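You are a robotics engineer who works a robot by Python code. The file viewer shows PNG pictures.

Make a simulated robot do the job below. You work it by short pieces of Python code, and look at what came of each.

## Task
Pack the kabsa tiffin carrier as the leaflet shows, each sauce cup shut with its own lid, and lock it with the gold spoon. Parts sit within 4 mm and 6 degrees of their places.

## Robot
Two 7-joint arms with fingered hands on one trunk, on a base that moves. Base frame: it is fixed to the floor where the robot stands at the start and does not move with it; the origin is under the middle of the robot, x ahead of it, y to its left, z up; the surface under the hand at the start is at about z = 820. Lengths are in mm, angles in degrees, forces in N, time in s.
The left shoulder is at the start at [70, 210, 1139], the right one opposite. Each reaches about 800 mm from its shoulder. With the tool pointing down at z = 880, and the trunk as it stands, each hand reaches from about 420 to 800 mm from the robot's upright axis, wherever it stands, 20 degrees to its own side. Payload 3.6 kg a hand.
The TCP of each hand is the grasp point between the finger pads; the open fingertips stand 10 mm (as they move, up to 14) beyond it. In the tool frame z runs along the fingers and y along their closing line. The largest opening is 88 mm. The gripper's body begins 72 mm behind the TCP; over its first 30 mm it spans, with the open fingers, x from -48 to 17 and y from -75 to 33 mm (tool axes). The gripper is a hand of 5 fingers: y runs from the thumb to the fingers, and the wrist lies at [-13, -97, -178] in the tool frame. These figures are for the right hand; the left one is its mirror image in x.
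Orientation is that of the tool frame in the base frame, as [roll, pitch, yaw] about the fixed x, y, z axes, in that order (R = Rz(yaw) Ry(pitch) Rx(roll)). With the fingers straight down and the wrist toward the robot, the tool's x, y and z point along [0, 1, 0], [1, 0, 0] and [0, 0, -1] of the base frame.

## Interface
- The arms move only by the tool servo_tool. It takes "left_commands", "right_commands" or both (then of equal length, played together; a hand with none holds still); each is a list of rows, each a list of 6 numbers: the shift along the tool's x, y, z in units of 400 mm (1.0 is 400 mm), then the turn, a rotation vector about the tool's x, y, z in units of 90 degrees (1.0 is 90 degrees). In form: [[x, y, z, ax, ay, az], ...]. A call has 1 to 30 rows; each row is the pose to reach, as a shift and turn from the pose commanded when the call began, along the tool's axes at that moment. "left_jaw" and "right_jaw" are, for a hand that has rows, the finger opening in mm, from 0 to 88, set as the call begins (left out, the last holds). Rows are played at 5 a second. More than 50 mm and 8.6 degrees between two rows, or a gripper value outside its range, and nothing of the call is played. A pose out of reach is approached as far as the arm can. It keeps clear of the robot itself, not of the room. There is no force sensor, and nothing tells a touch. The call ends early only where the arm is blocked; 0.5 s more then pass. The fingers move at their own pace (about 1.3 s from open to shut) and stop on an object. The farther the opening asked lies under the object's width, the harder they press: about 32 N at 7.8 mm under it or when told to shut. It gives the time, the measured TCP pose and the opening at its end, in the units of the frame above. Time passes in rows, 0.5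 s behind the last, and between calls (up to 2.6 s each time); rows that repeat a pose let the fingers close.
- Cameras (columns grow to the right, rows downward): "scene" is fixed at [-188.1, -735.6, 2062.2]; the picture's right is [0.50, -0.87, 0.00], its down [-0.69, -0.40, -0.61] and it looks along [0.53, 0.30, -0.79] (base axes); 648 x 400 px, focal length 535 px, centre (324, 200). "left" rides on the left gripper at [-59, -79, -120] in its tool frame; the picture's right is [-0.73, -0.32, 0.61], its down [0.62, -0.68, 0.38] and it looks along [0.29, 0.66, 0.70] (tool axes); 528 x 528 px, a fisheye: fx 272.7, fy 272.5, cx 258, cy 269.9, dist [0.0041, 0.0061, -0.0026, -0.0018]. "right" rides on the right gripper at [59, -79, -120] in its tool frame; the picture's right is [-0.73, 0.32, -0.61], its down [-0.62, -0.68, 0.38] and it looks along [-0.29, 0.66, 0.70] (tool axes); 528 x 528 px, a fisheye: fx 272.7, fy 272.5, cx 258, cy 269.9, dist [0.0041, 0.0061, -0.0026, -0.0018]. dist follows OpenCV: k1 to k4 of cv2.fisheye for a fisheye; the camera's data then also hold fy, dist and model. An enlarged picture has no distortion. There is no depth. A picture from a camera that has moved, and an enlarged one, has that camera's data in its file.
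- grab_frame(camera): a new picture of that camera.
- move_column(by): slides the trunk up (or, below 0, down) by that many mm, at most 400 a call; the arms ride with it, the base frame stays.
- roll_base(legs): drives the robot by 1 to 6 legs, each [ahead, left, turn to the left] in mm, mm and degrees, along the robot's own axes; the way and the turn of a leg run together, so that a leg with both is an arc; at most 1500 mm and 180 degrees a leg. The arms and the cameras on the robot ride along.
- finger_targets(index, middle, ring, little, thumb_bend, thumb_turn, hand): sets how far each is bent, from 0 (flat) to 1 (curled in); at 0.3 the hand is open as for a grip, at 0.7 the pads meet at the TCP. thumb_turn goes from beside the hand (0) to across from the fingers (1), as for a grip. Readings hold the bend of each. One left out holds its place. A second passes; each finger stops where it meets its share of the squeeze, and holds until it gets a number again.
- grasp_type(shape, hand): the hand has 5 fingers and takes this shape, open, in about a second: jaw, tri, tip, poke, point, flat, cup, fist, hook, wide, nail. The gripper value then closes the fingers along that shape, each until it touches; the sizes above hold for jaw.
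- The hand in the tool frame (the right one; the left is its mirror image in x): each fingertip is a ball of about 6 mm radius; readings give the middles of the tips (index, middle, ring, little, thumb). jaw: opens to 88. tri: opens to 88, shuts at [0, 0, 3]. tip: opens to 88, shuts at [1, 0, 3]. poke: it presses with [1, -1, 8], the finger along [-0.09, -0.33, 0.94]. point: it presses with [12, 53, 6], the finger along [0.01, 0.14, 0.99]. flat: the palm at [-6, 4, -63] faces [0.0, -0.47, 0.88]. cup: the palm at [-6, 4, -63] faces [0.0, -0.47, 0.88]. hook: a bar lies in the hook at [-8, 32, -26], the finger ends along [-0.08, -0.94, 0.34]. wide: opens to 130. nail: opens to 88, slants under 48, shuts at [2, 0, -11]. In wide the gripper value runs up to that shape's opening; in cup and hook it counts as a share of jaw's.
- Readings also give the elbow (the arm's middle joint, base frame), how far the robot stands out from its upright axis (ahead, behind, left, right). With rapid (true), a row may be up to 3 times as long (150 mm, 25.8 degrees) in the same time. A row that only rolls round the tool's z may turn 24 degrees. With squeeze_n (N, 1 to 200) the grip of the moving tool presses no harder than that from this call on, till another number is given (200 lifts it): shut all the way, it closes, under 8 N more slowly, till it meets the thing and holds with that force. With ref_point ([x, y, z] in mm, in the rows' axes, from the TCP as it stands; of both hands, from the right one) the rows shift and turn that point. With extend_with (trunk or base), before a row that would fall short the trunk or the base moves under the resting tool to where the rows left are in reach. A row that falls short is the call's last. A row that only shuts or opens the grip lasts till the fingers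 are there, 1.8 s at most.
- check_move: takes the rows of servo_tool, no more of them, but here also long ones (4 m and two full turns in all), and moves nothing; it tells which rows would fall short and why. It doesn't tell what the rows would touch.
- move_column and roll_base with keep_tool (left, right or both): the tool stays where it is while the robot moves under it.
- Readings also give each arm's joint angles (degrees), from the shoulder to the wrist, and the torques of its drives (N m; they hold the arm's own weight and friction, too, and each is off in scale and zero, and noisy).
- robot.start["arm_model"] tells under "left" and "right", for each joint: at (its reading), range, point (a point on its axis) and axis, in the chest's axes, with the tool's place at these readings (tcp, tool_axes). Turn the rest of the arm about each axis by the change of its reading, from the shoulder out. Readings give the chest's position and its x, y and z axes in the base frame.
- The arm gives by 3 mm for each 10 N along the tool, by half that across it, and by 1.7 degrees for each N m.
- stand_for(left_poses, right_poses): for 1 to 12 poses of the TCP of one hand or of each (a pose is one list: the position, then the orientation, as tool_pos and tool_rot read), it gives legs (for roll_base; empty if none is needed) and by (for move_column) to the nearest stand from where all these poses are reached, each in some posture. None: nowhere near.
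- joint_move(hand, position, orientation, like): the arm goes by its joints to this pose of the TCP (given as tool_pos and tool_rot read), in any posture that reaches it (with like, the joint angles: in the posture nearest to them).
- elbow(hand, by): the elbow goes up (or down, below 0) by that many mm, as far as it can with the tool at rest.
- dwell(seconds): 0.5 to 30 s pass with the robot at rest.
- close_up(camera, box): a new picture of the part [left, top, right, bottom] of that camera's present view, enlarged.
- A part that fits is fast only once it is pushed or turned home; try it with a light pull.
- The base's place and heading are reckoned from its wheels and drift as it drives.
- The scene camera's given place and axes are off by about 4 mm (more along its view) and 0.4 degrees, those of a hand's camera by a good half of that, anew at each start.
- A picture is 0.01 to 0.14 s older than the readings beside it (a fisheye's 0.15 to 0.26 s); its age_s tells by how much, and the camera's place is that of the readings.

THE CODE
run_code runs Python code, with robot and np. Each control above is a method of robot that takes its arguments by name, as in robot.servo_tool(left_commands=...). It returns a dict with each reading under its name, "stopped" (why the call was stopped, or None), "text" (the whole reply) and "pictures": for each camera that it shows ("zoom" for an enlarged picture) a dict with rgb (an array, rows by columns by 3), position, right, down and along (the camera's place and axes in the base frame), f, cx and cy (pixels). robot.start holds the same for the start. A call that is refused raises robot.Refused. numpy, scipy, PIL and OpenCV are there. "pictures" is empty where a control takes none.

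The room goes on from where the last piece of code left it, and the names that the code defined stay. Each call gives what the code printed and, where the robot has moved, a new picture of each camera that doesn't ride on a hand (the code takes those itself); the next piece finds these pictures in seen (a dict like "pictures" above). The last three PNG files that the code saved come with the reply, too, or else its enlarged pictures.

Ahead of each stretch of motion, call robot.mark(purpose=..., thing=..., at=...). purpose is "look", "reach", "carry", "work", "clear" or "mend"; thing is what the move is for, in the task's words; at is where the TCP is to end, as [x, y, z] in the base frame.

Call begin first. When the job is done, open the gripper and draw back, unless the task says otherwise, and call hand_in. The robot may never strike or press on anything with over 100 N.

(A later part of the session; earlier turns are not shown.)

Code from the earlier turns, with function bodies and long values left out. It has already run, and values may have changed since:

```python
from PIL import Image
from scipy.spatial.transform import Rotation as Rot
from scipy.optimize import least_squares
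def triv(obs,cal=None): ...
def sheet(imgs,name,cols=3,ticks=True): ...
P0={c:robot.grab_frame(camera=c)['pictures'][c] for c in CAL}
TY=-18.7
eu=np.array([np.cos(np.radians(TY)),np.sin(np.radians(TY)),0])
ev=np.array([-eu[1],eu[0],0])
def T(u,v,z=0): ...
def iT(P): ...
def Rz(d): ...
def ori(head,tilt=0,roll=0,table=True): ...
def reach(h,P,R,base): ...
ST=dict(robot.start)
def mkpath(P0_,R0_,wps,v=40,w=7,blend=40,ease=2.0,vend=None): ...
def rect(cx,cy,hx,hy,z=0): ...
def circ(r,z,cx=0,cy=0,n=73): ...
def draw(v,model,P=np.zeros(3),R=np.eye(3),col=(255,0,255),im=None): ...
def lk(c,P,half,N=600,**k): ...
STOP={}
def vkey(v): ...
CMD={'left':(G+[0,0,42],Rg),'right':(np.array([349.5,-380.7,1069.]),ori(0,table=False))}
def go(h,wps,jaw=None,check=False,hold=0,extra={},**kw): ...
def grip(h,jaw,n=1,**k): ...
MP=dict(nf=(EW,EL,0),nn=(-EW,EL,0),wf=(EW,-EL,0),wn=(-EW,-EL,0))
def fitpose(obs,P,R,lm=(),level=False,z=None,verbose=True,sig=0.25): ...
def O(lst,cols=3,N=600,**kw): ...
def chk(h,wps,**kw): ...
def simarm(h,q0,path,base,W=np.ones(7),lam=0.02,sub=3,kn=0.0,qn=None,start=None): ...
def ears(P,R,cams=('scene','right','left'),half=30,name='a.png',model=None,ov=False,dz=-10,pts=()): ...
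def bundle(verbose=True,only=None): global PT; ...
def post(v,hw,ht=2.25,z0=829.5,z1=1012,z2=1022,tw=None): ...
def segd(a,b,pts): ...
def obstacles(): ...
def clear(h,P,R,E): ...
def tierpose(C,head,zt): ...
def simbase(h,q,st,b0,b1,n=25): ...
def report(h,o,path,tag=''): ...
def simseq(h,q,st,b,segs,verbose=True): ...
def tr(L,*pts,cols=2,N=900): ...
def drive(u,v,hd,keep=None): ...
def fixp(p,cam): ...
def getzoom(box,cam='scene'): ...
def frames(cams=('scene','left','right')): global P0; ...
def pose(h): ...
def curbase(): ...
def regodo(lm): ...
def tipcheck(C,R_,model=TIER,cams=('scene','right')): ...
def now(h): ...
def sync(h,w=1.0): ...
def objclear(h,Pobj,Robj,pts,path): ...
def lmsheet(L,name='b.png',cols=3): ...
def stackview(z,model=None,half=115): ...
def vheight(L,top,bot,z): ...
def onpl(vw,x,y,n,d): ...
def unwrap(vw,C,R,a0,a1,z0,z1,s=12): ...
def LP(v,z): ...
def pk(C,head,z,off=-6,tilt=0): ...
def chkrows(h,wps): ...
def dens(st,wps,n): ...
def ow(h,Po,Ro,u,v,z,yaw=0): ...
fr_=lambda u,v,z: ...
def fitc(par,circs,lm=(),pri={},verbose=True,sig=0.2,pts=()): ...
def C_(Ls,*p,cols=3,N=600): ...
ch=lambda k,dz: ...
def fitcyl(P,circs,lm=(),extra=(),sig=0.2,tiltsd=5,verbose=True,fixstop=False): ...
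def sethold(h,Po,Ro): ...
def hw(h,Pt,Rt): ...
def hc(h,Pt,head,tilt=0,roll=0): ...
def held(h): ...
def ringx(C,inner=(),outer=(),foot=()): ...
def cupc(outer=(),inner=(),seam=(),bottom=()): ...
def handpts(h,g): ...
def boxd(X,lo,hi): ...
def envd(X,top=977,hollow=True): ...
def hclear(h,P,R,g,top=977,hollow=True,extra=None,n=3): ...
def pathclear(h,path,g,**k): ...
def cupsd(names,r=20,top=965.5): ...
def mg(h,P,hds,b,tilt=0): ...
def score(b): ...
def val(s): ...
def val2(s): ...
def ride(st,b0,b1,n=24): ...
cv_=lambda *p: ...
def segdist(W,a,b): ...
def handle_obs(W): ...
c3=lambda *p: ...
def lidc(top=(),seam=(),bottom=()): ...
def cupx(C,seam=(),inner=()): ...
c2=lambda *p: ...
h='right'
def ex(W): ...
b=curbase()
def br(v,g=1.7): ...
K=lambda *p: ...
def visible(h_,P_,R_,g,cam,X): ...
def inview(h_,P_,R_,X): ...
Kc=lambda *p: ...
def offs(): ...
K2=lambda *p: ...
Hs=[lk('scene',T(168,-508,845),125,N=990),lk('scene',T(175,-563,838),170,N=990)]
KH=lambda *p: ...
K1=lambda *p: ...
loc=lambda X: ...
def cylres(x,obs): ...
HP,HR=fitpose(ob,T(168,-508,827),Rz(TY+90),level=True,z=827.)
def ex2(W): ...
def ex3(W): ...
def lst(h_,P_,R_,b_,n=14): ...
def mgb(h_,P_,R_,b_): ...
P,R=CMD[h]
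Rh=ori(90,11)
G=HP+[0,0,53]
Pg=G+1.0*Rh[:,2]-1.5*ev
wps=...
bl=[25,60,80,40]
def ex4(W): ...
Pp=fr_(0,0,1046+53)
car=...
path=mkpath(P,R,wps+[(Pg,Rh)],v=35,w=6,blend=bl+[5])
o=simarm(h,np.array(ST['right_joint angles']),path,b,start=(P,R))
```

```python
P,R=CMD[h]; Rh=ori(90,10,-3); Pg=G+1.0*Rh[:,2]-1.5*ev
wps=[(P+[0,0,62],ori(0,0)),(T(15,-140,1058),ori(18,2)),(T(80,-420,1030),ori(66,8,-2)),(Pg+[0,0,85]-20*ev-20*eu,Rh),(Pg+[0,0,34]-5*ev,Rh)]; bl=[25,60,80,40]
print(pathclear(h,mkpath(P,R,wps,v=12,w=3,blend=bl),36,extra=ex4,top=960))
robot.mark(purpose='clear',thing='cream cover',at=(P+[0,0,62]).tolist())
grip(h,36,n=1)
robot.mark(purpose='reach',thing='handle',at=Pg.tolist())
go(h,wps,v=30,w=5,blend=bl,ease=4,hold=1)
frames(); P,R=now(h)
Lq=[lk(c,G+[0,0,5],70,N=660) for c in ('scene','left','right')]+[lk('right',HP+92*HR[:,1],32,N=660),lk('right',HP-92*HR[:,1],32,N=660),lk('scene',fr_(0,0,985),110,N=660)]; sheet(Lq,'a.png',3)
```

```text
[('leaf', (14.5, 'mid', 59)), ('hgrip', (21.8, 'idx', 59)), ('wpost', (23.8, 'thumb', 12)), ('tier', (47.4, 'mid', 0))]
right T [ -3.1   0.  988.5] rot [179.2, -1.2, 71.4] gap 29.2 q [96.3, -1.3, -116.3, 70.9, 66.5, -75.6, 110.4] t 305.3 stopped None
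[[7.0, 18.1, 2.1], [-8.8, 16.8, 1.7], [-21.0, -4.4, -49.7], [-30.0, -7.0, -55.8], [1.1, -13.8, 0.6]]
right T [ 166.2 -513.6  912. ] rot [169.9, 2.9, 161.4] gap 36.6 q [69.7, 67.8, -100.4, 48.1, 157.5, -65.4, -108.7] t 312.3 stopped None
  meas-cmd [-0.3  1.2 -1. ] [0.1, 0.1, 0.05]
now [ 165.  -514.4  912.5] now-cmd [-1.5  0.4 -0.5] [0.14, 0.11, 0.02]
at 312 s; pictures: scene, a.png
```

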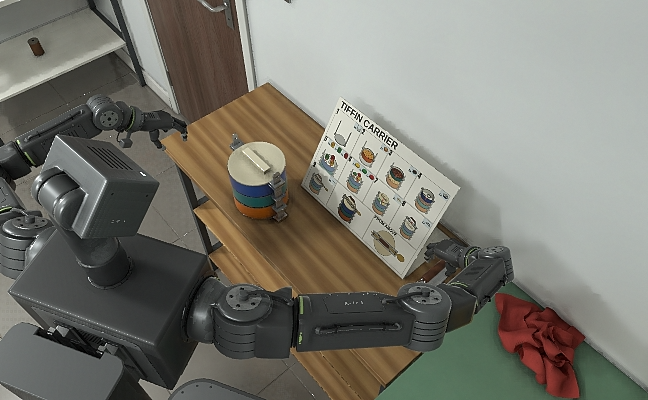

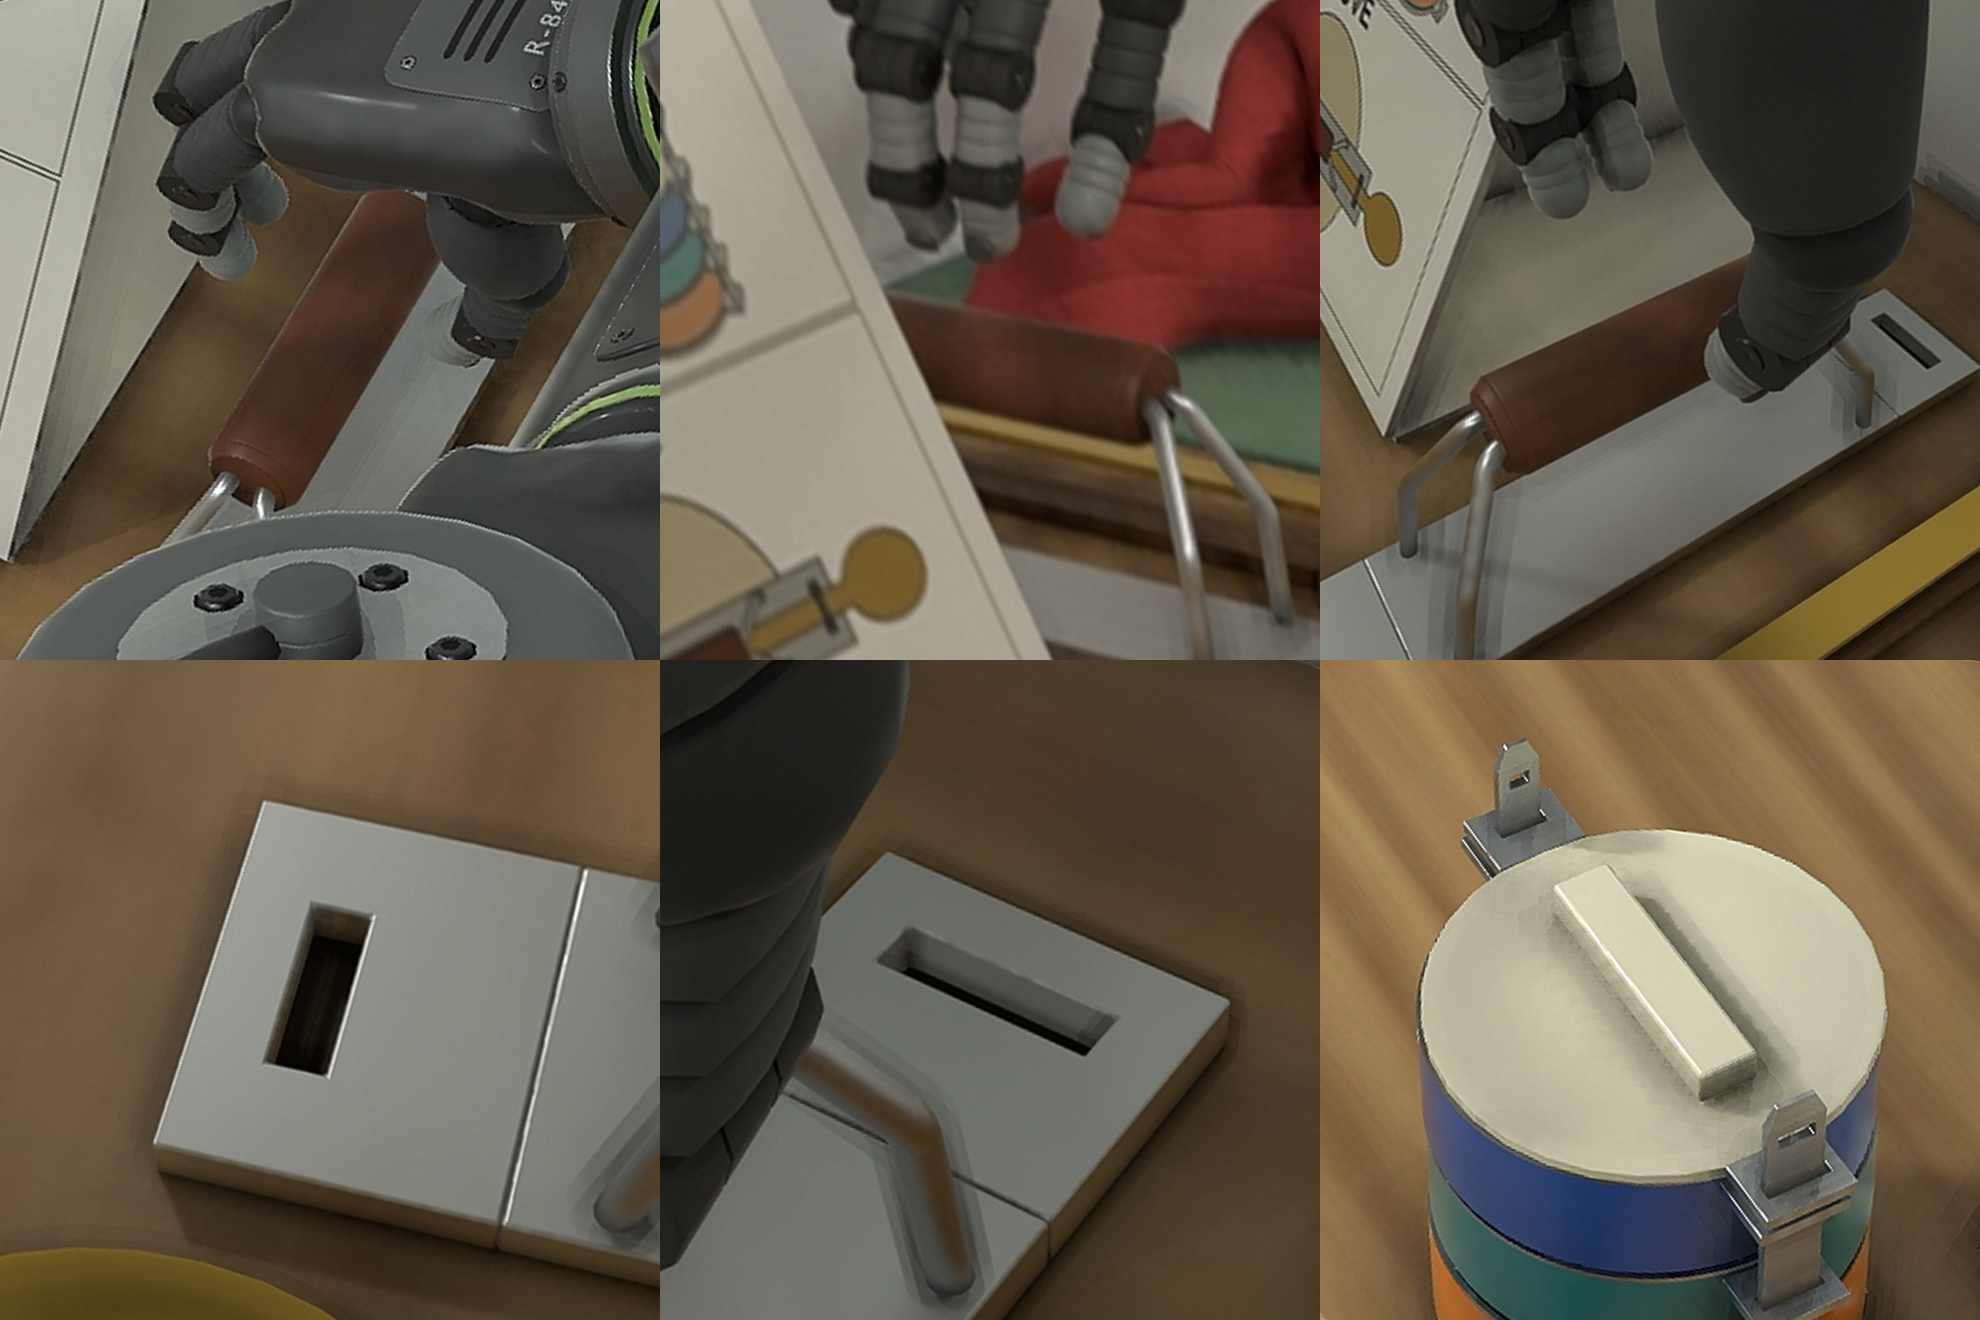

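```python
K=lambda *p: C_(Lq,*p,N=660)
ob=O(Lq,N=660,hnf=[(263,801)],hnn=[(154,1144)],hwf=[(888,851)],hwn=[(1229,1000)],s_nfo=[(313,902)],s_nfi=[(376,914)],s_nno=[(263,1062)],s_nni=[(329,1077)],s_wfo=[(911,927)],s_wfi=[(877,960)],s_wno=[(1121,1017)],s_wni=[(1087,1054)])
HPr,HRr=fitpose(ob,HP,HR,level=True,z=827.); print('in tool',np.round((HPr-P)@R,1))
fitpose(ob+O(Hs,cols=2,N=990,hnf=[(234,826)],hnn=[(376,887)],hwf=[(603,210)],hwn=[(739,264)]),HP,HR,level=True,z=827.)
gob=K((215,440),(290,312),(358,200),(298,490),(370,372),(430,275),(900,299),(1020,322),(1150,346),(940,402),(1040,421),(1130,439),(1490,374),(1600,321),(1740,256),(1540,465),(1620,421),(1700,381))
s=least_squares(cylres,[0,53,10],args=(gob,)); print('grip x,z,r',s.x.round(1),s.fun.round(1))
S3=[lk('right',T(100,-564,838),45,N=660),lk('right',T(200,-565,838),60,N=660),lk('right',T(300,-566,838),40,N=660),lk('left',T(100,-564,838),50,N=660),lk('left',T(200,-564,838),50,N=660),lk('right',T(70,-564,838),40,N=660)]; sheet(S3,'a.png',3)
```

```text
pose [ 165.2 -509.8  827. ] roll,pitch,yaw [0.0, 0.0, 89.86] sd [0.88, 0.89, 50.0, 50.0, 50.0, 0.12] 
 res [0.3, -0.4, -0.0, 0.2, -0.1, -0.1, 0.4, 0.2, 0.1, 0.2, -0.3, 0.3, 0.3, -0.0, -0.1, -0.1, -0.1, -0.3, -0.2, 0.0, -0.2, 0.1, -0.0, 0.3] [('right', [-1.28, 0.87, 1.01, -0.0, -0.04, 0.03])]
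in tool [  4.  -10.5  84.9]
pose [ 166.4 -508.5  827. ] roll,pitch,yaw [0.0, 0.0, 89.97] sd [0.14, 0.12, 50.0, 50.0, 50.0, 0.06] 
 res [0.3, -0.4, -0.0, 0.2, -0.1, -0.1, 0.4, 0.1, 0.1, 0.2, -0.3, 0.3, 0.3, 0.0, -0.1, -0.1, -0.2, -0.3, -0.2, 0.0, -0.2, 0.1, -0.1, 0.2, -0.0, -0.8, 0.3, 0.3, -0.2, -0.1, -0.1, 0.8] [('right', [-0.5, 0.94, 2.31, 0.06, 0.0, -0.04])]
grip x,z,r [ 0.3 50.7 10.3] [ 0.3  0.7  0.6 -0.4 -0.   0.4 -0.8 -0.4  0.2  0.1 -0.6 -1.  -0.4  0.   0.2  0.7  0.2  0.5]
at 312 s; pictures: a.png
```

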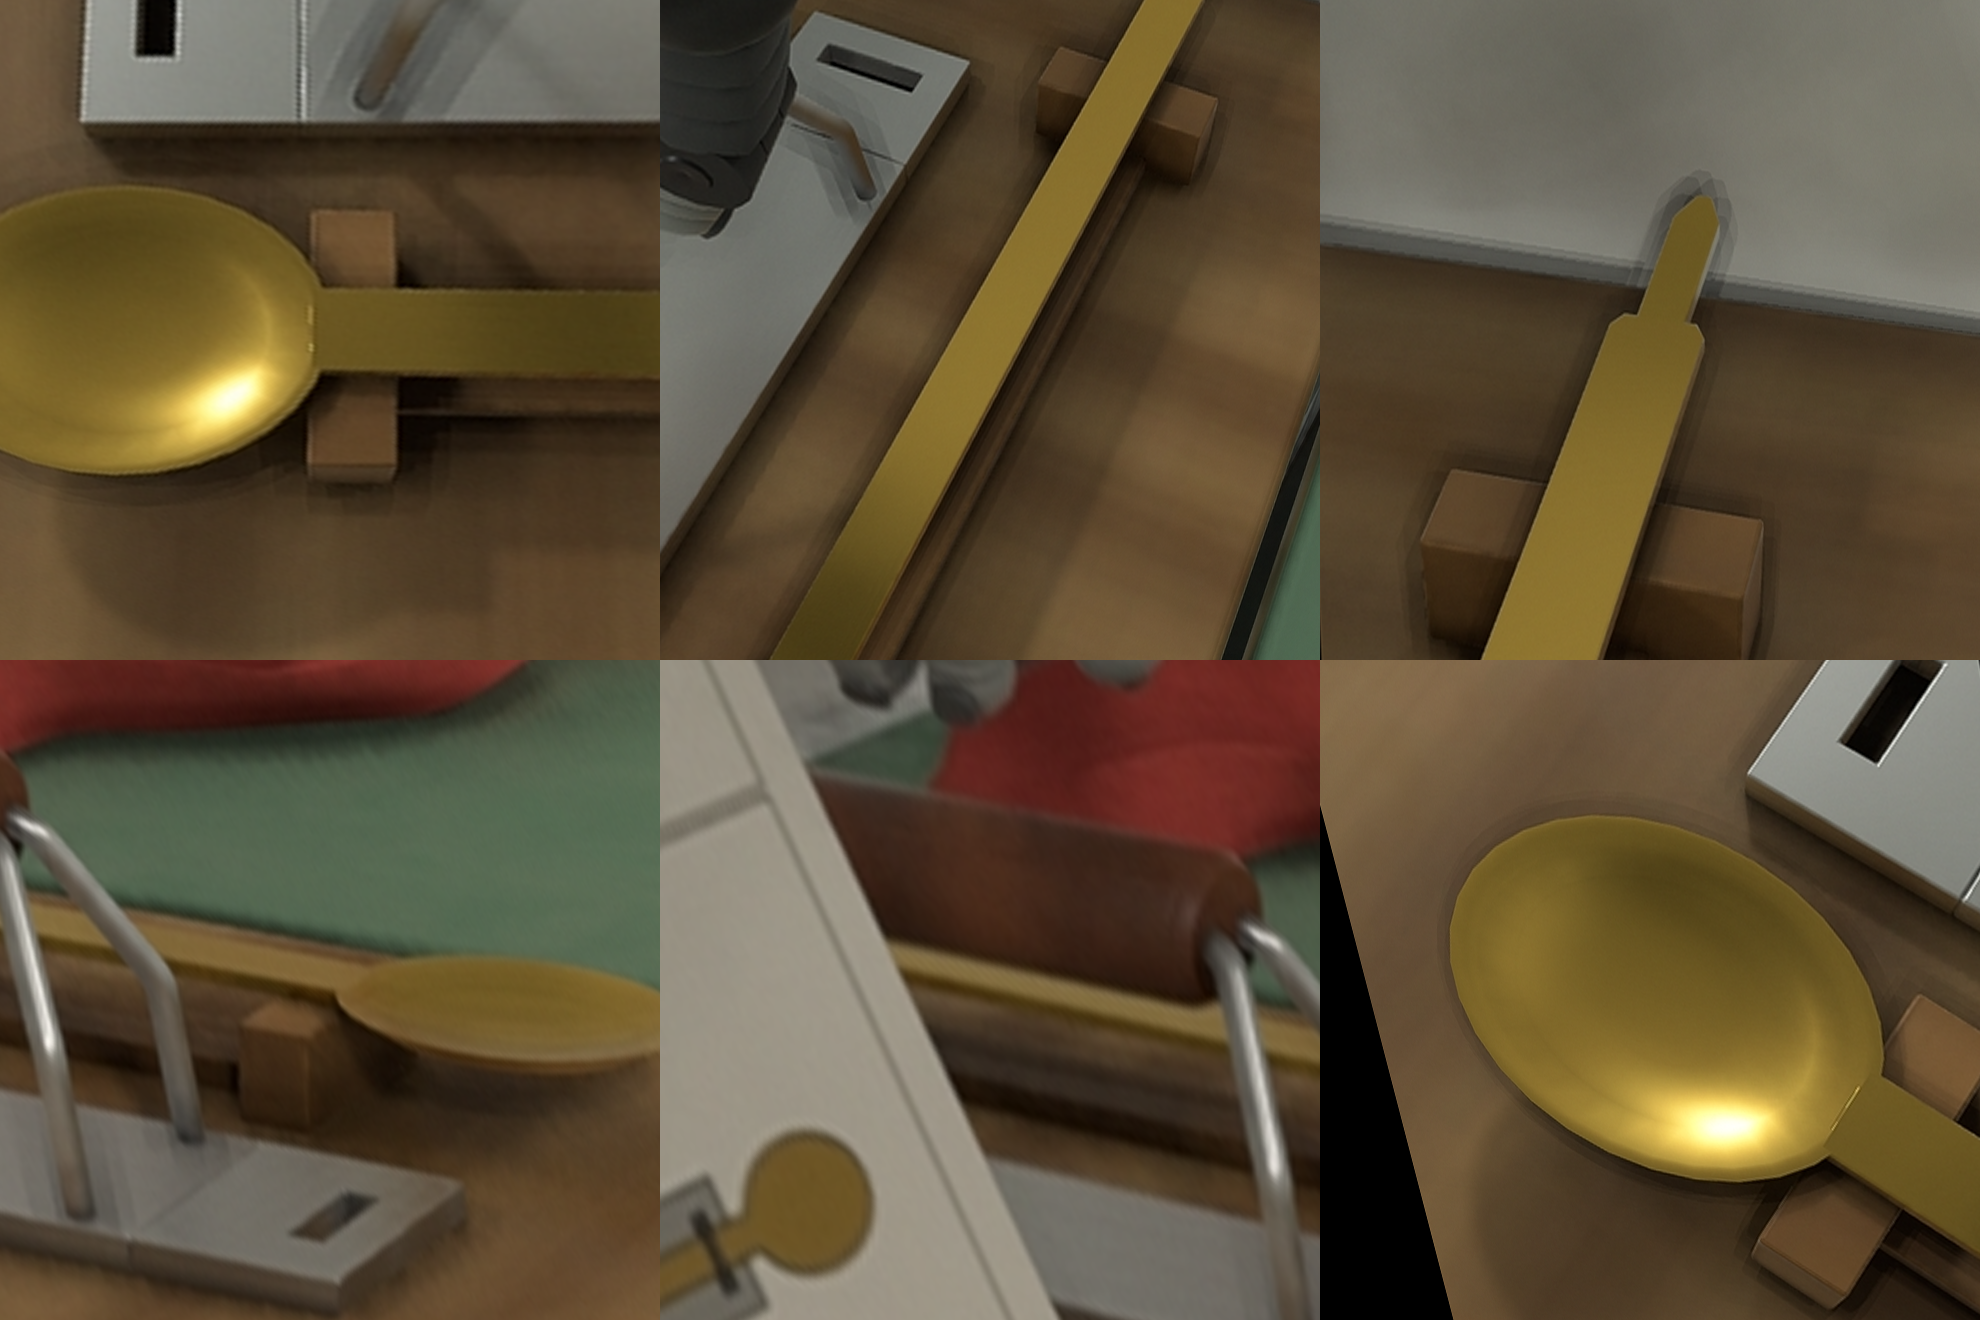

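```python
K3=lambda *p: C_(S3,*p,N=660)
lmk=[(HP+HR@np.array(MP[m],float),o) for m,o in ob+O(S3,N=660,hnn=[(463,1184)],hnf=[(341,1283)],s_nno=[(379,1198)],s_nfi=[(292,1232)])]
gob2=gob+K3((830,777),(1000,810),(1220,850),(900,939),(1050,972),(1190,1004))
keys=sorted({vkey(o[0]) for _,o in lmk})
def rs(x):
    for i,k in enumerate(keys): STOP[k]=x[3+6*i:9+6*i].copy()
    out=[]
    for X,(v,a_,b_) in lmk: out+=list((v.proj(X).ravel()-[a_,b_])*np.linalg.norm(X-v.pos0)/v.f/.25)
    return np.r_[out,np.array(cylres(x[:3],gob2))/.25,x[0]/.2,x[3:]/np.tile([1.2,1.2,1.2,.12,.12,.12],len(keys))]
s=least_squares(rs,np.r_[0,52,10,np.zeros(6*len(keys))]); rs(s.x); print(s.x.round(2),(s.fun[-13-len(gob2):-13]*.25).round(1))
GZ=s.x[1]; G=HP+[0,0,GZ]
v_=Lq[2]; kR=vkey(v_); print('right stop',STOP[kR].round(2), 'true tcp', iT(P+STOP[kR][:3]))
for nm,a_,b_ in (('tip',(962,141),(1703,195)),('sh L',(897,212),(1610,322)),('sh R',(938,222),(1704,339)),('neck L',(553,794),(1882,1076)),('neck R',(596,812),(1828,1152)),('rest n1',(525,751),(394,210)),('rest n2',(656,808),(394,464)),('rest f',(938,318),(1763,519))):
    X,r=triv(KH(a_)+K3(b_)); print(nm,iT(X).round(1),r)
X,r=triv(K3((1882,1076),(337,990))); print('neck L right+left',iT(X).round(1),r)
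X,r=triv(K3((394,210),(241,1019))); print('rest right+left',iT(X).round(1),r)
X,r=triv(K3((311,210),(305,1032))); print('rest2 right+left',iT(X).round(1),r)
```

```text
[ 0.4 50.6 10.3 -1.5  1.   1.2  0.1 -0.3 -0.  -0.2  0.7  2.5  0.  -0.1 -0.1] [ 0.2  0.6  0.5 -0.4 -0.   0.4 -0.8 -0.5 -0.   0.1 -0.4 -0.8 -0.3  0.1  0.3  0.5  0.   0.3 -0.2 -0.   0.5 -0.1 -0.1  0.1]
right stop [-0.2  0.7  2.5  0.  -0.1 -0.1] true tcp [ 164.5 -513.9  915. ]
tip [ 323.1 -566.8  840.5] [0.35, 0.35]
sh L [ 293.  -561.7  843.5] [0.29, 0.29]
sh R [ 298.3 -571.7  838.3] [0.05, 0.05]
neck L [ 100.  -558.4  841.5] [0.13, 0.13]
neck R [  99.5 -570.2  843.5] [0.42, 0.42]
rest n1 [ 109.9 -545.8  836.8] [0.08, 0.08]
rest n2 [ 109.4 -581.8  838.5] [0.3, 0.3]
rest f [ 272.7 -583.6  835.8] [0.09, 0.09]
neck L right+left [ 100.1 -557.9  840.3] [0.03, 0.03]
rest right+left [ 110.  -546.   837.9] [0.14, 0.14]
rest2 right+left [  98.8 -545.9  837.8] [0.41, 0.41]
at 312 s; pictures: none, as the robot has not moved
```

```python
Ga=G-np.array([-0.2,0.7,2.3]); sync(h,0.5)
Pg=Ga+0.7*Rh[:,2]-0.3*ev
go(h,[(Pg+[0,0,16]-2*ev,Rh),(Pg,Rh)],v=7,blend=8,ease=1.5,hold=1)
frames(); P,R=now(h); tp=np.array(ST['right_fingertips'])[[0,1,4]]@R.T+P; print(iT(tp),np.round((Ga-P)@R,1))
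GM=[np.c_[circ(10.3,0)[:,0],np.full(73,y),circ(10.3,0)[:,1]+GZ] for y in (-38,0,38)]
Lq=[lk(c,G+[0,0,5],55,N=660) for c in ('scene','left','right')]; sheet([draw(v,GM,HP+(Ga-G)*(v.cam=='right'),HR) for v in Lq],'a.png',3)
```

```text
now [ 165.  -514.4  912.5] now-cmd [-1.5  0.4 -0.5] [0.14, 0.11, 0.02]
right T [ 167.  -510.9  874.2] rot [169.9, 2.9, 161.4] gap 36.6 q [57.1, 62.3, -84.1, 39.7, 151.0, -67.7, -110.1] t 314.0 stopped None
  meas-cmd [ 0.2 -1.6 -0.5] [0.1, 0.1, 0.05]
now [ 166.4 -510.4  873.7] now-cmd [-0.4 -1.2 -0.9] [0.08, -0.01, -0.03]
[[ 159.5 -486.1  874.3]
 [ 173.  -486.6  873.8]
 [ 166.7 -534.9  866.7]] [-0.5  1.6 -1.3]
at 314 s; pictures: scene, a.png
```

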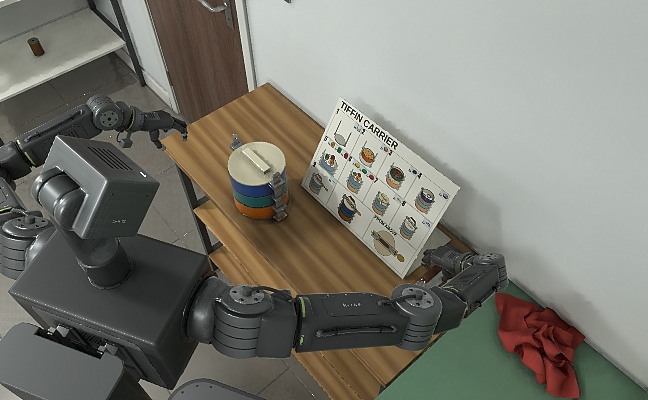

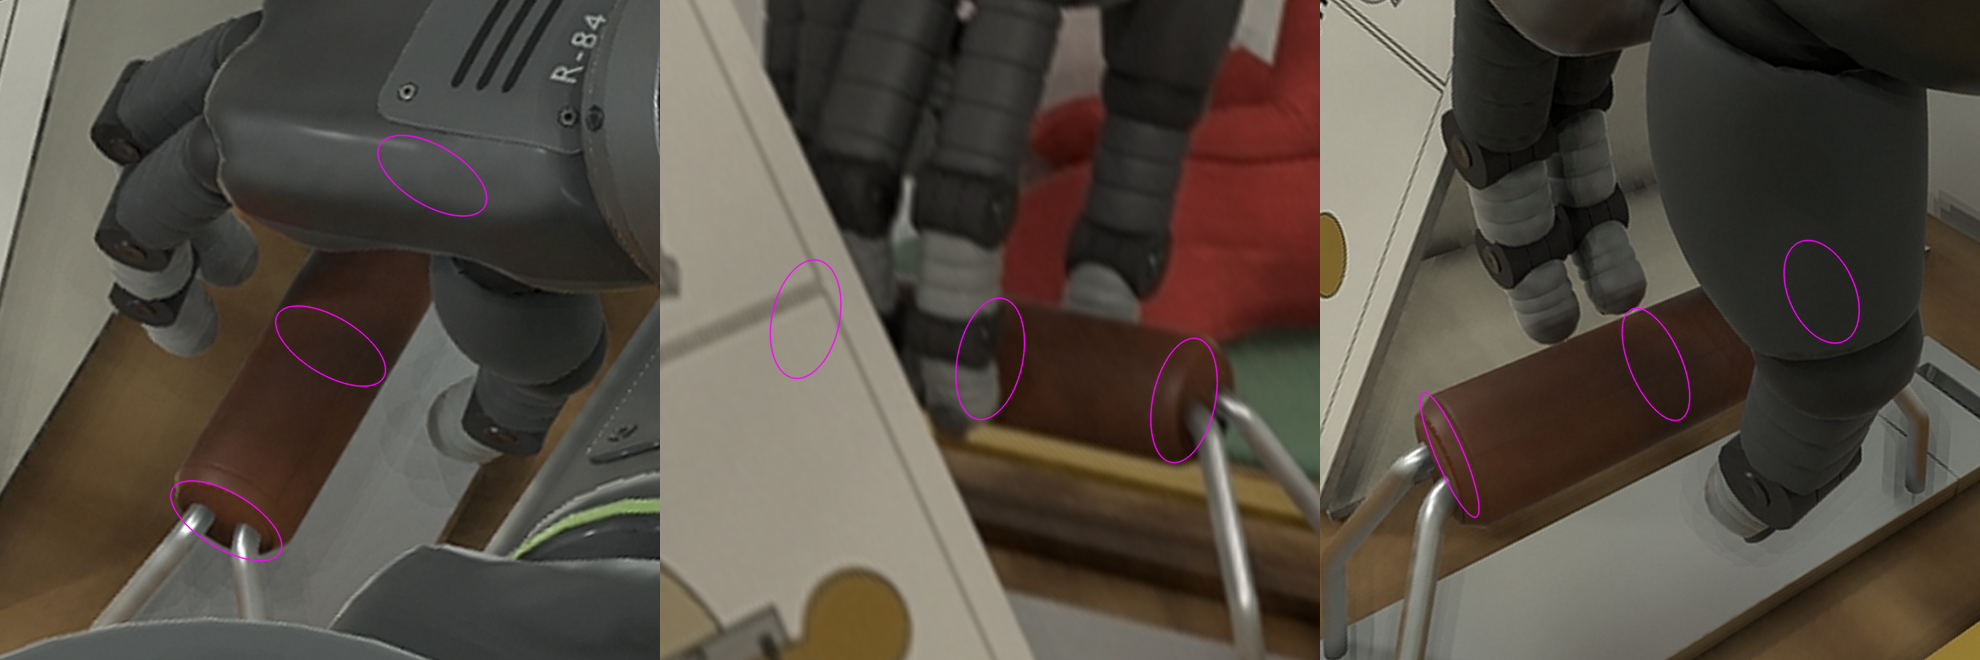

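```python
grip(h,0,n=1,squeeze_n=26)
robot.mark(purpose='carry',thing='handle',at=fr_(0,0,1049).tolist())
P,R=CMD[h]; go(h,[(P+[0,0,35]-3*ev,R)],v=8,ease=2,hold=2); print(ST['right_fingertips'])
frames(); P,R=now(h)
Lq=ears(P-[0,0,50],HR,cams=('scene','right','left'),half=34,dz=0)
sheet([lk(c,P,55,N=660) for c in ('scene','left','right')],'b.png',3)
```

```text
right T [ 167.1 -510.8  873.8] rot [169.9, 2.9, 161.4] gap 13.5 q [57.1, 62.3, -84.1, 39.7, 151.0, -67.7, -110.2] t 315.6 stopped None
[[5.3, 14.1, 2.7], [-13.7, 11.4, 2.2], [-21.6, -4.8, -50.0], [-30.2, -7.5, -55.4], [1.2, -11.2, 2.2]]
right T [ 166.5 -512.6  908.9] rot [169.9, 2.9, 161.4] gap 3.7 q [57.8, 67.4, -79.0, 47.6, 145.3, -67.7, -104.2] t 318.1 stopped None
  meas-cmd [-0.4 -0.3 -0.8] [0.1, 0.1, 0.05]
[[6.2, -1.2, -0.4], [-8.2, 7.3, 2.1], [-20.4, -4.2, -55.0], [-30.8, -4.7, -58.8], [-4.2, 3.5, -2.1]]
now [ 166.2 -513.1  908.9] now-cmd [-0.7 -0.9 -0.7] [0.1, 0.01, -0.06]
at 318 s; pictures: scene, a.png, b.png
```

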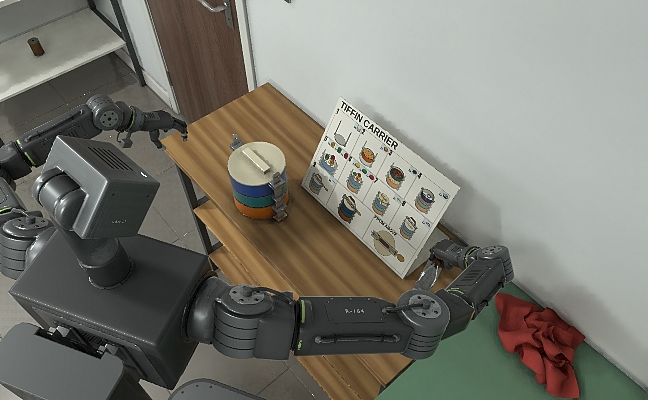

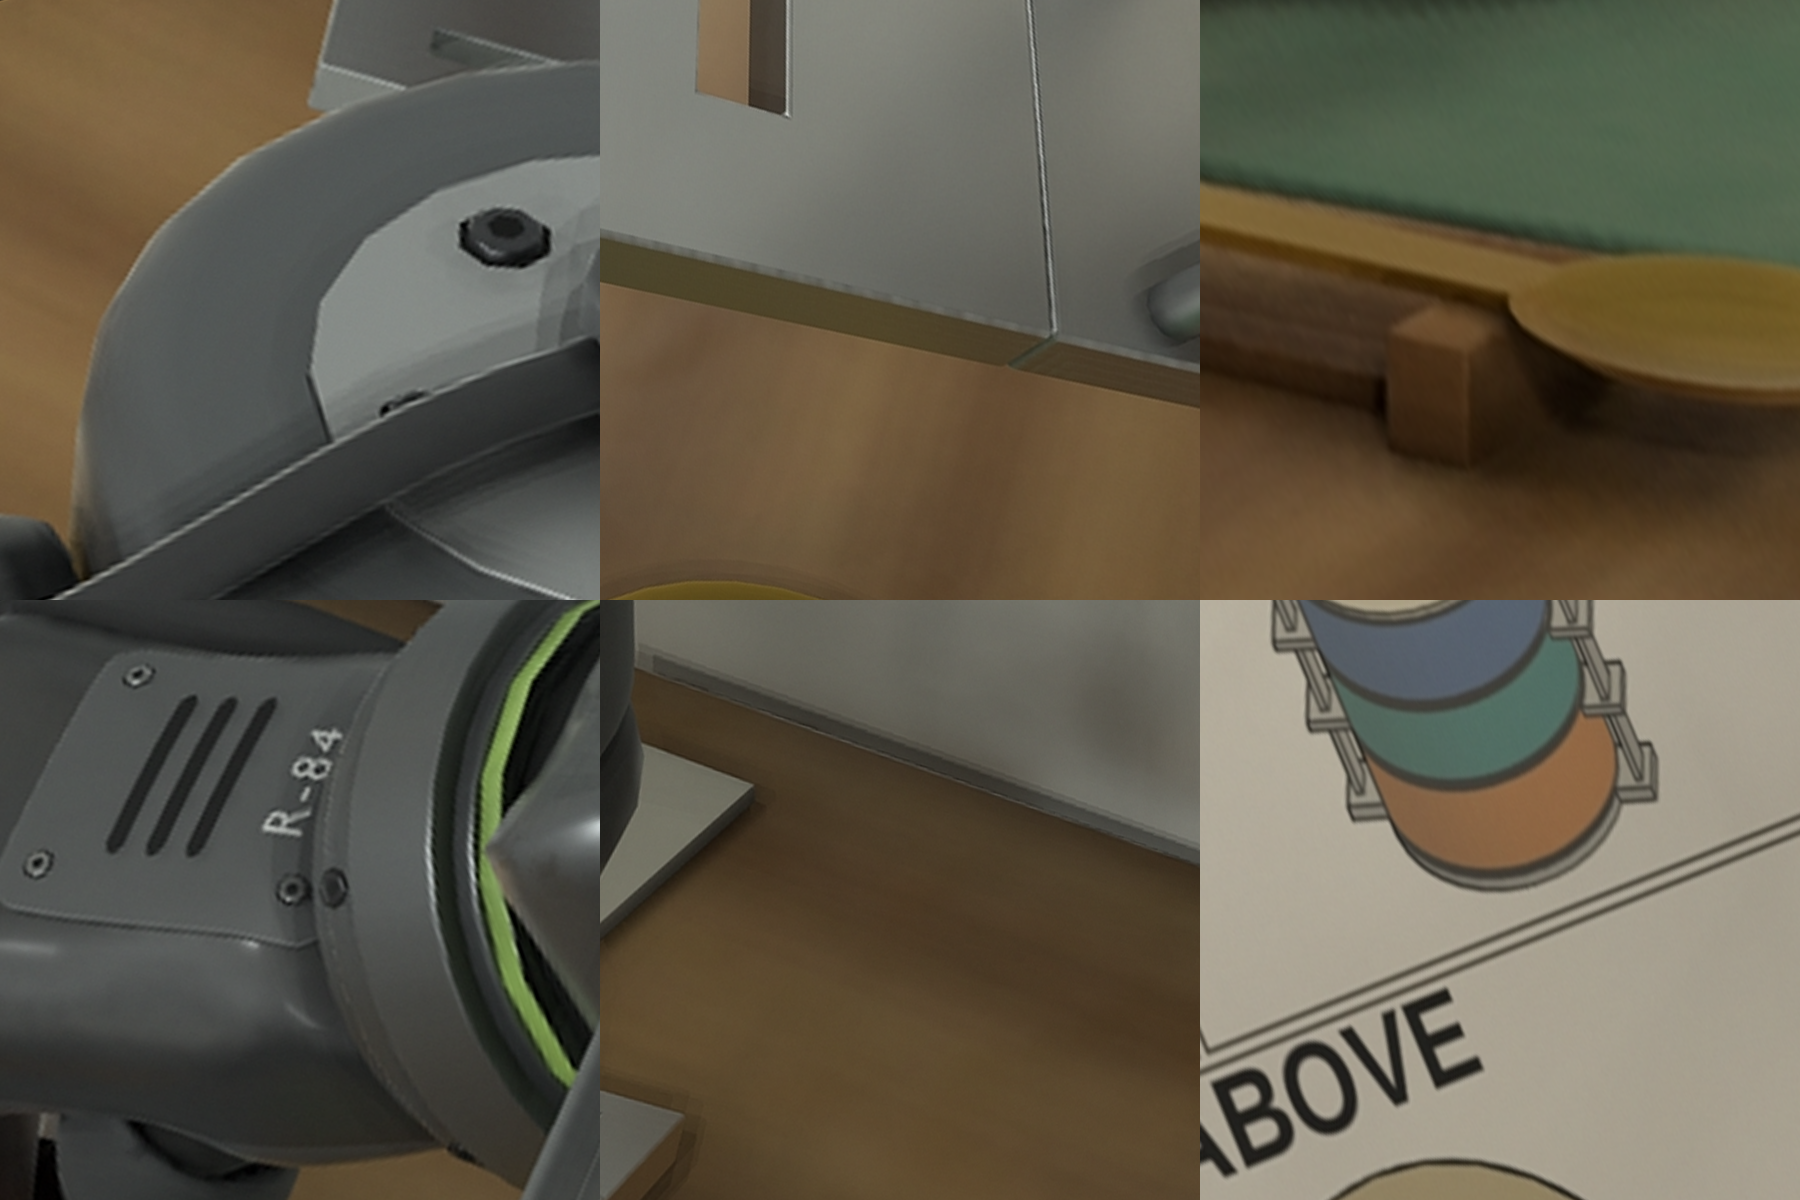

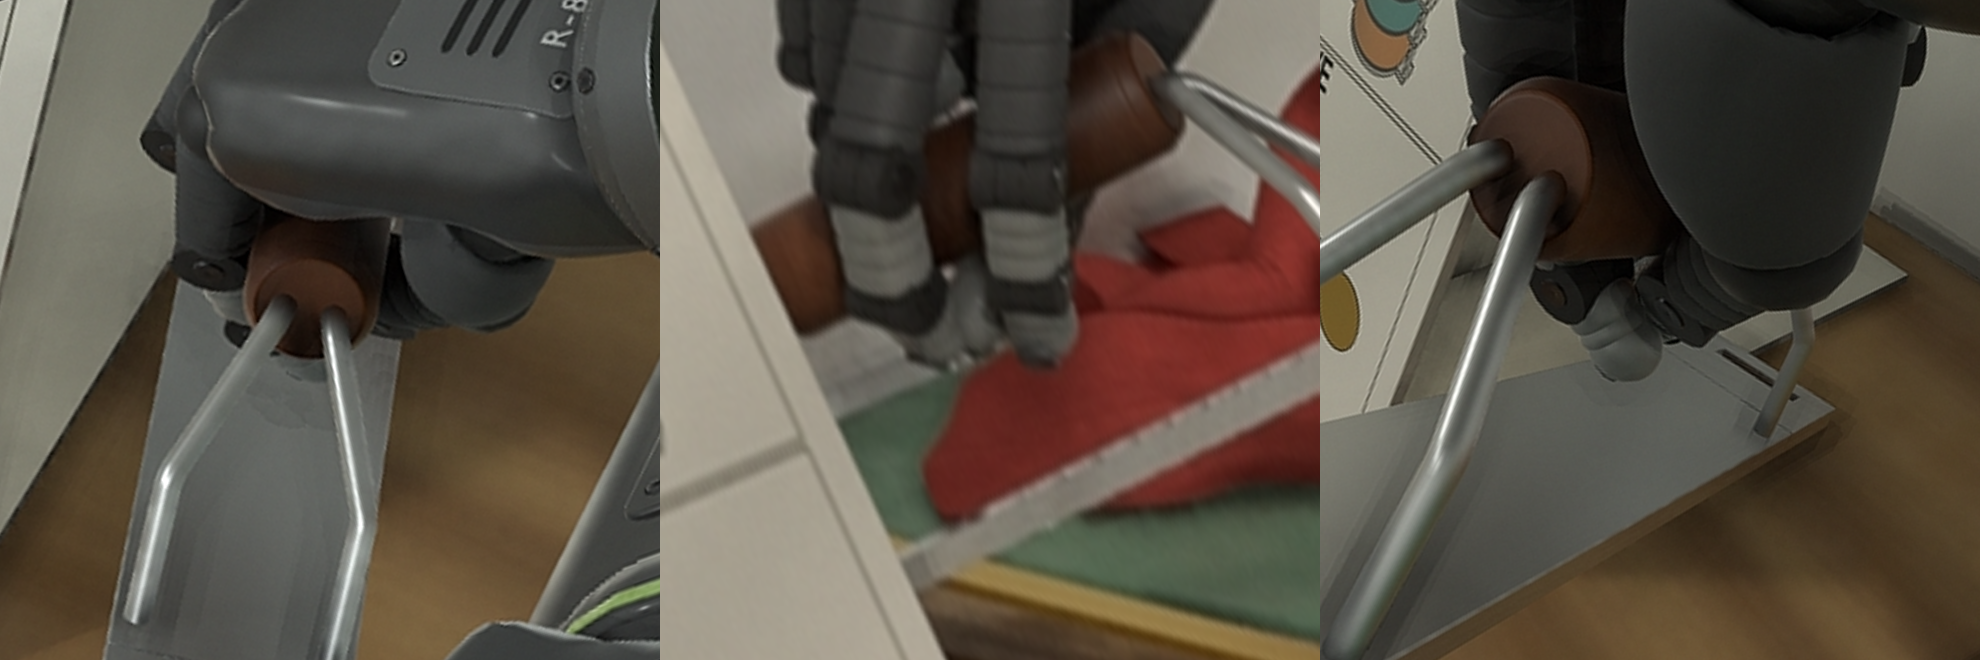

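```python
frames(); P,R=now(h)
Lq=[lk(c,T(166,-510,880),125,N=660) for c in ('scene','left','right')]+[lk('right',T(235,-505,830),45,N=660),lk('right',T(110,-505,935),50,N=660),lk('left',T(120,-508,935),60,N=660)]; sheet([br(v,1.4) for v in Lq],'a.png',3)
Image.fromarray(P0['right']['rgb']).resize((1056,1056),Image.LANCZOS).save('b.png'); print(ST['right_bend'])
```

```text
now [ 166.2 -513.1  908.9] now-cmd [-0.7 -0.9 -0.7] [0.1, 0.01, -0.06]
[0.73, 0.7, 1.0, 1.0, 0.72, 1.0]
at 318 s; pictures: a.png, b.png
```

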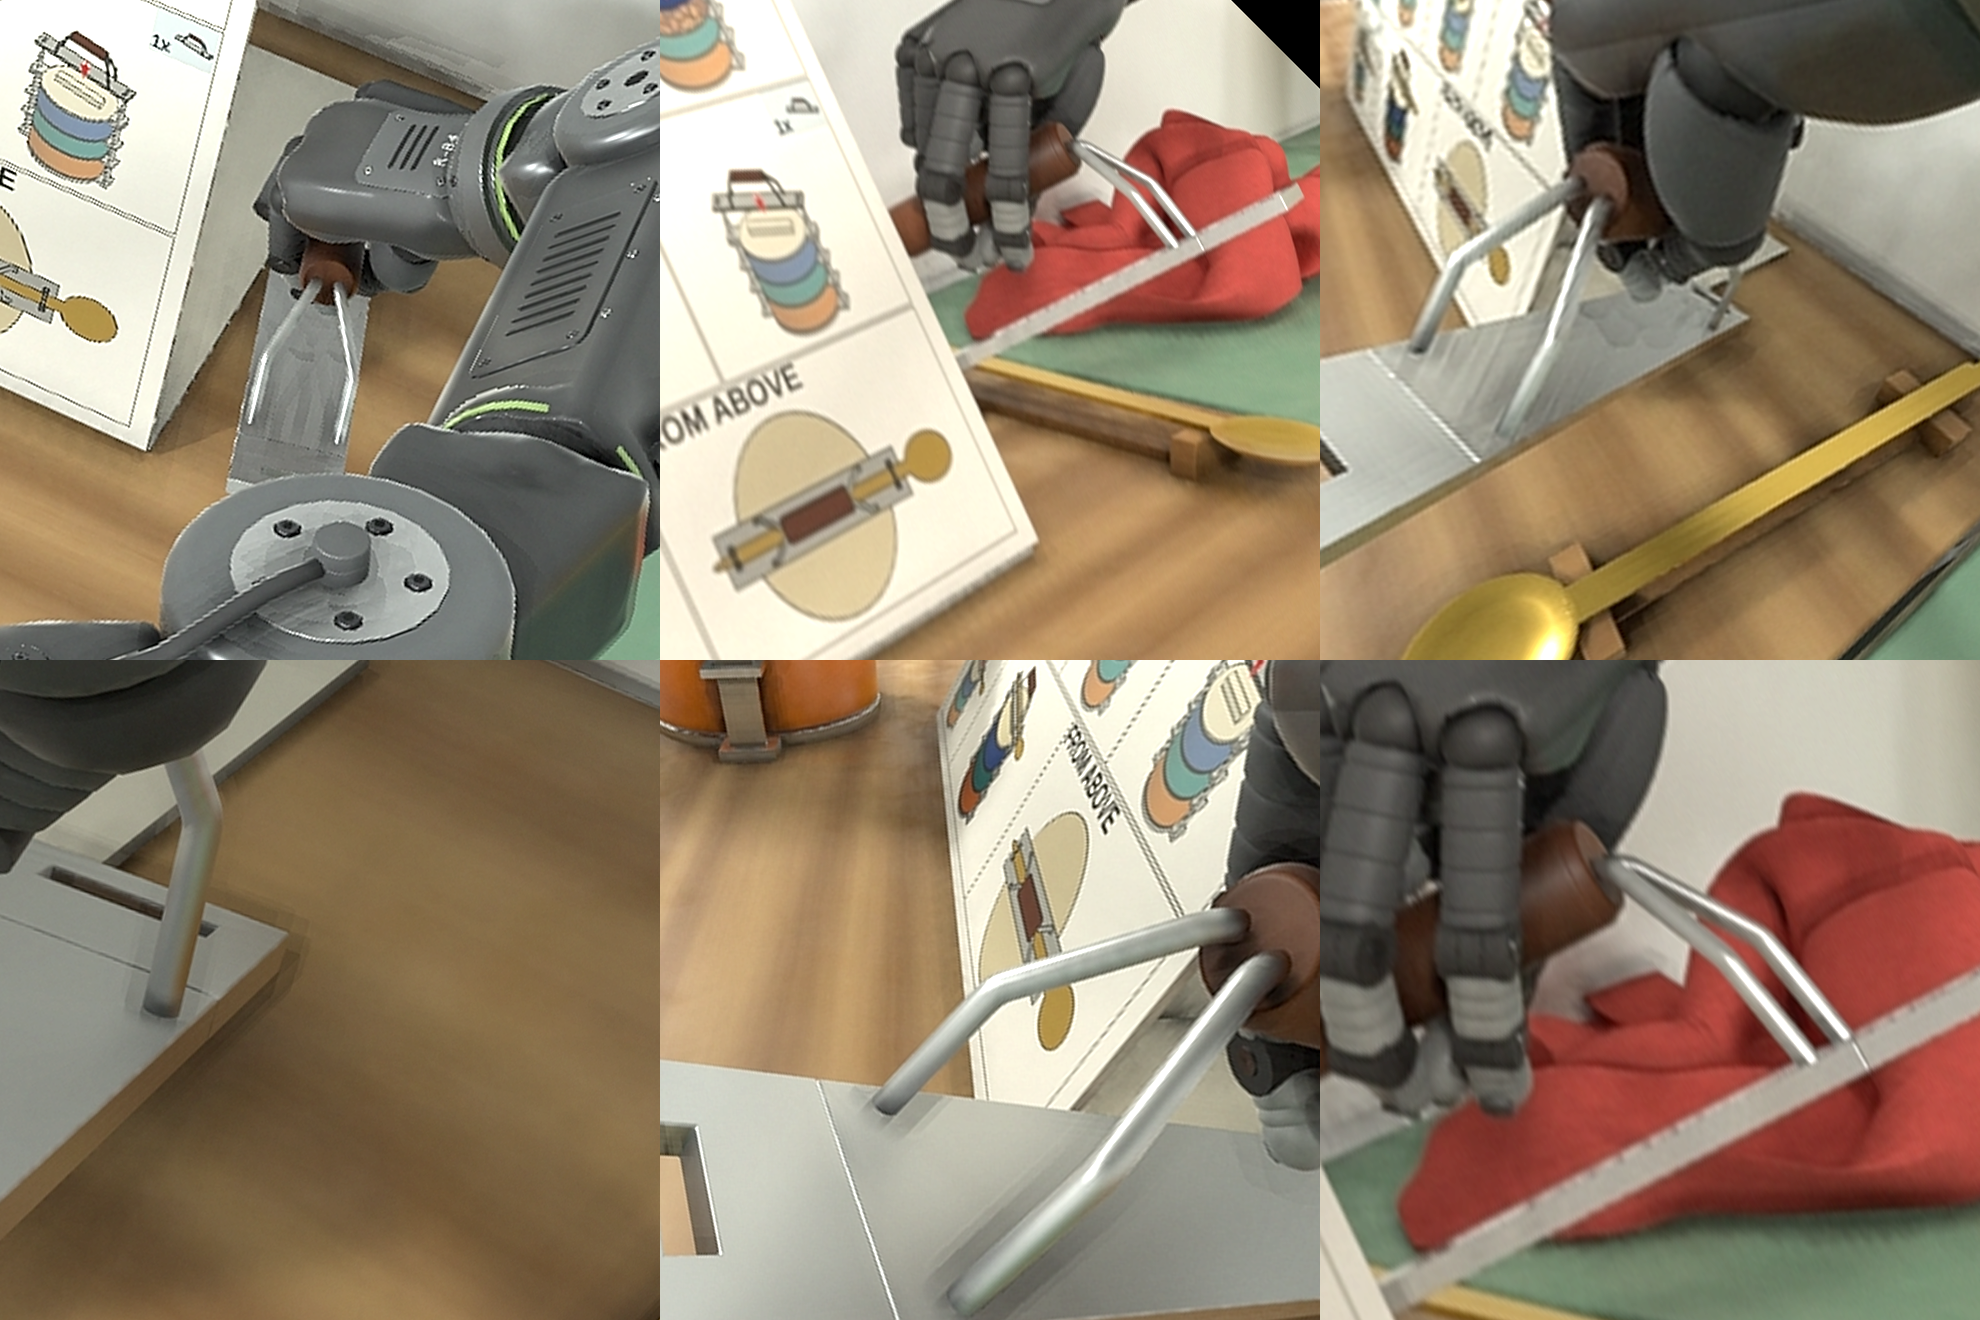

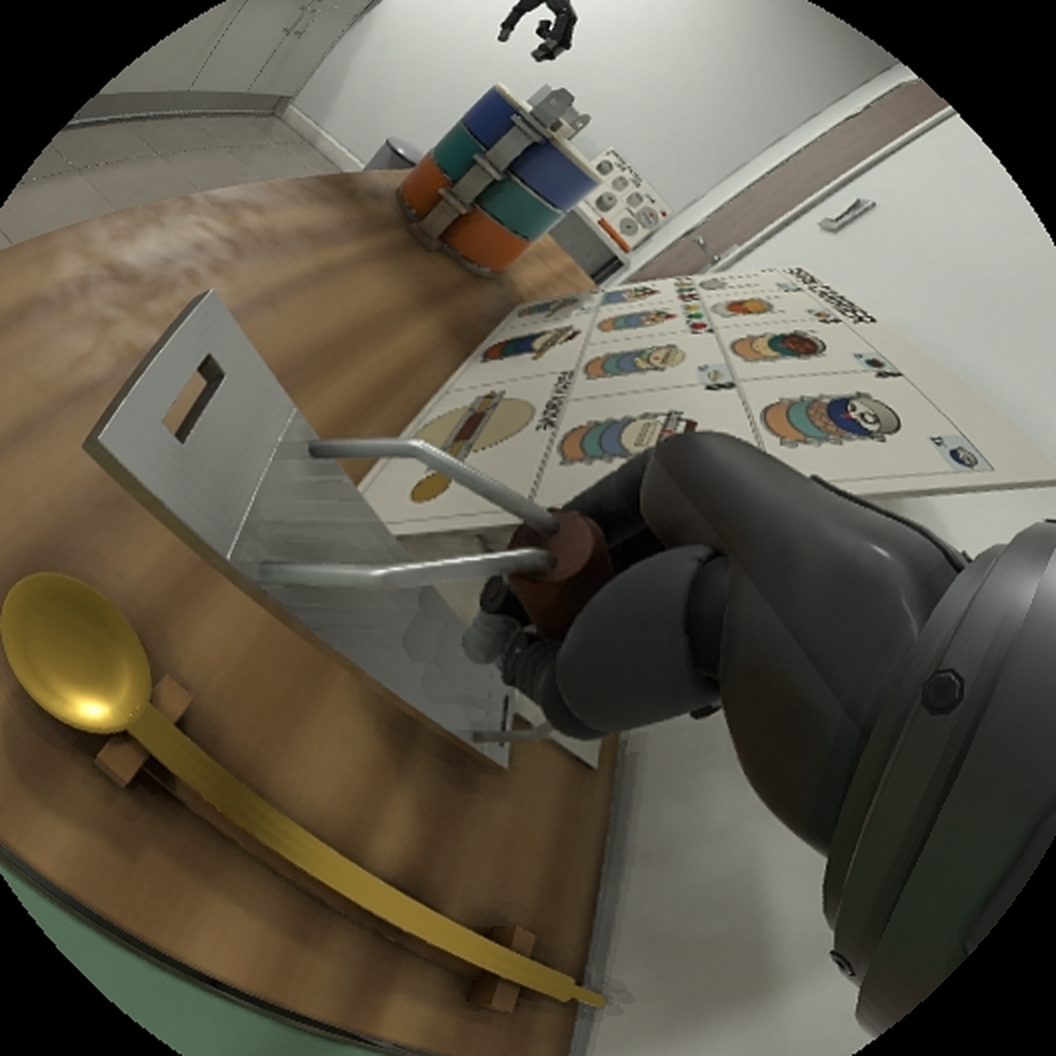

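```python
MP.update(ft_nf=[16,60.5,1],ft_nn=[-16,60.5,1],ft_wn=[-16,-60,1])
R0_=Rot.from_rotvec(np.radians(35)*ev).as_matrix()@HR
ob=O(Lq,N=660,hwn=[(289,935)],s_nni=[(720,1253)],s_nfi=[(697,1125)],ft_nf=[(886,1108),(251,422)],ft_nn=[(958,1305),(338,441)],ft_wn=[(162,1010)],hnf=[(1297,183),(228,481)],s_wfo=[(53,866)],s_wno=[(218,925)])
hp,hr=fitpose(ob,T(150,-505,890),R0_)
Lr=[lk('right',hp+92*hr[:,1],35,N=660),lk('left',hp+92*hr[:,1],35,N=660),lk('scene',hp,110,N=660)]
HM=[rect(0,0,20,102.5,0),rect(0,0,20,102.5,-4),rect(0,91.7,9,3),rect(0,-91.7,12,3)]+GM
sheet([draw(v,HM,hp,hr,im=br(v,1.4)) for v in Lq[:3]+Lr],'a.png',3)
for c in ([20,-102.5,-4],[-20,-102.5,-4],[20,102.5,-4],[-20,102.5,-4],[0,0,GZ]): print(c,iT(hp+hr@c).round(1))
print('grip in tool',np.round((hp+hr@[0,0,GZ]-P)@R,1),'axis',np.round(hr[:,1]@R,2),'up',np.round(hr[:,2]@R,2))
```

```text
pose [ 145.7 -511.   893.7] roll,pitch,yaw [30.3, -8.56, 106.91] sd [0.45, 0.23, 0.67, 0.32, 0.17, 0.24] 
 res [0.1, 0.2, 0.1, 0.7, -0.0, 0.5, -0.5, -0.9, 0.1, -0.1, 0.2, -0.8, 0.1, 0.2, 0.1, -0.5, -0.2, 0.0, 0.0, 0.1, -0.0, -0.1, 0.0, 0.5] [('left', [-0.94, 0.24, 1.93, -0.3, -0.31, -0.11]), ('right', [1.69, -2.21, -0.1, 0.07, 0.04, 0.02])]
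[20, -102.5, -4] [ 220.3 -459.1  842.1]
[-20, -102.5, -4] [ 231.8 -496.9  836.1]
[20, 102.5, -4] [  55.4 -525.3  944.4]
[-20, 102.5, -4] [  66.9 -563.1  938.4]
[0, 0, np.float64(50.65412544753279)] [ 172.  -509.8  936.9]
grip in tool [ -7.3   8.1 -26.6] axis [ 0.8 -0.2 -0.6] up [-0.6  0.2 -0.8]
at 318 s; pictures: a.png
```

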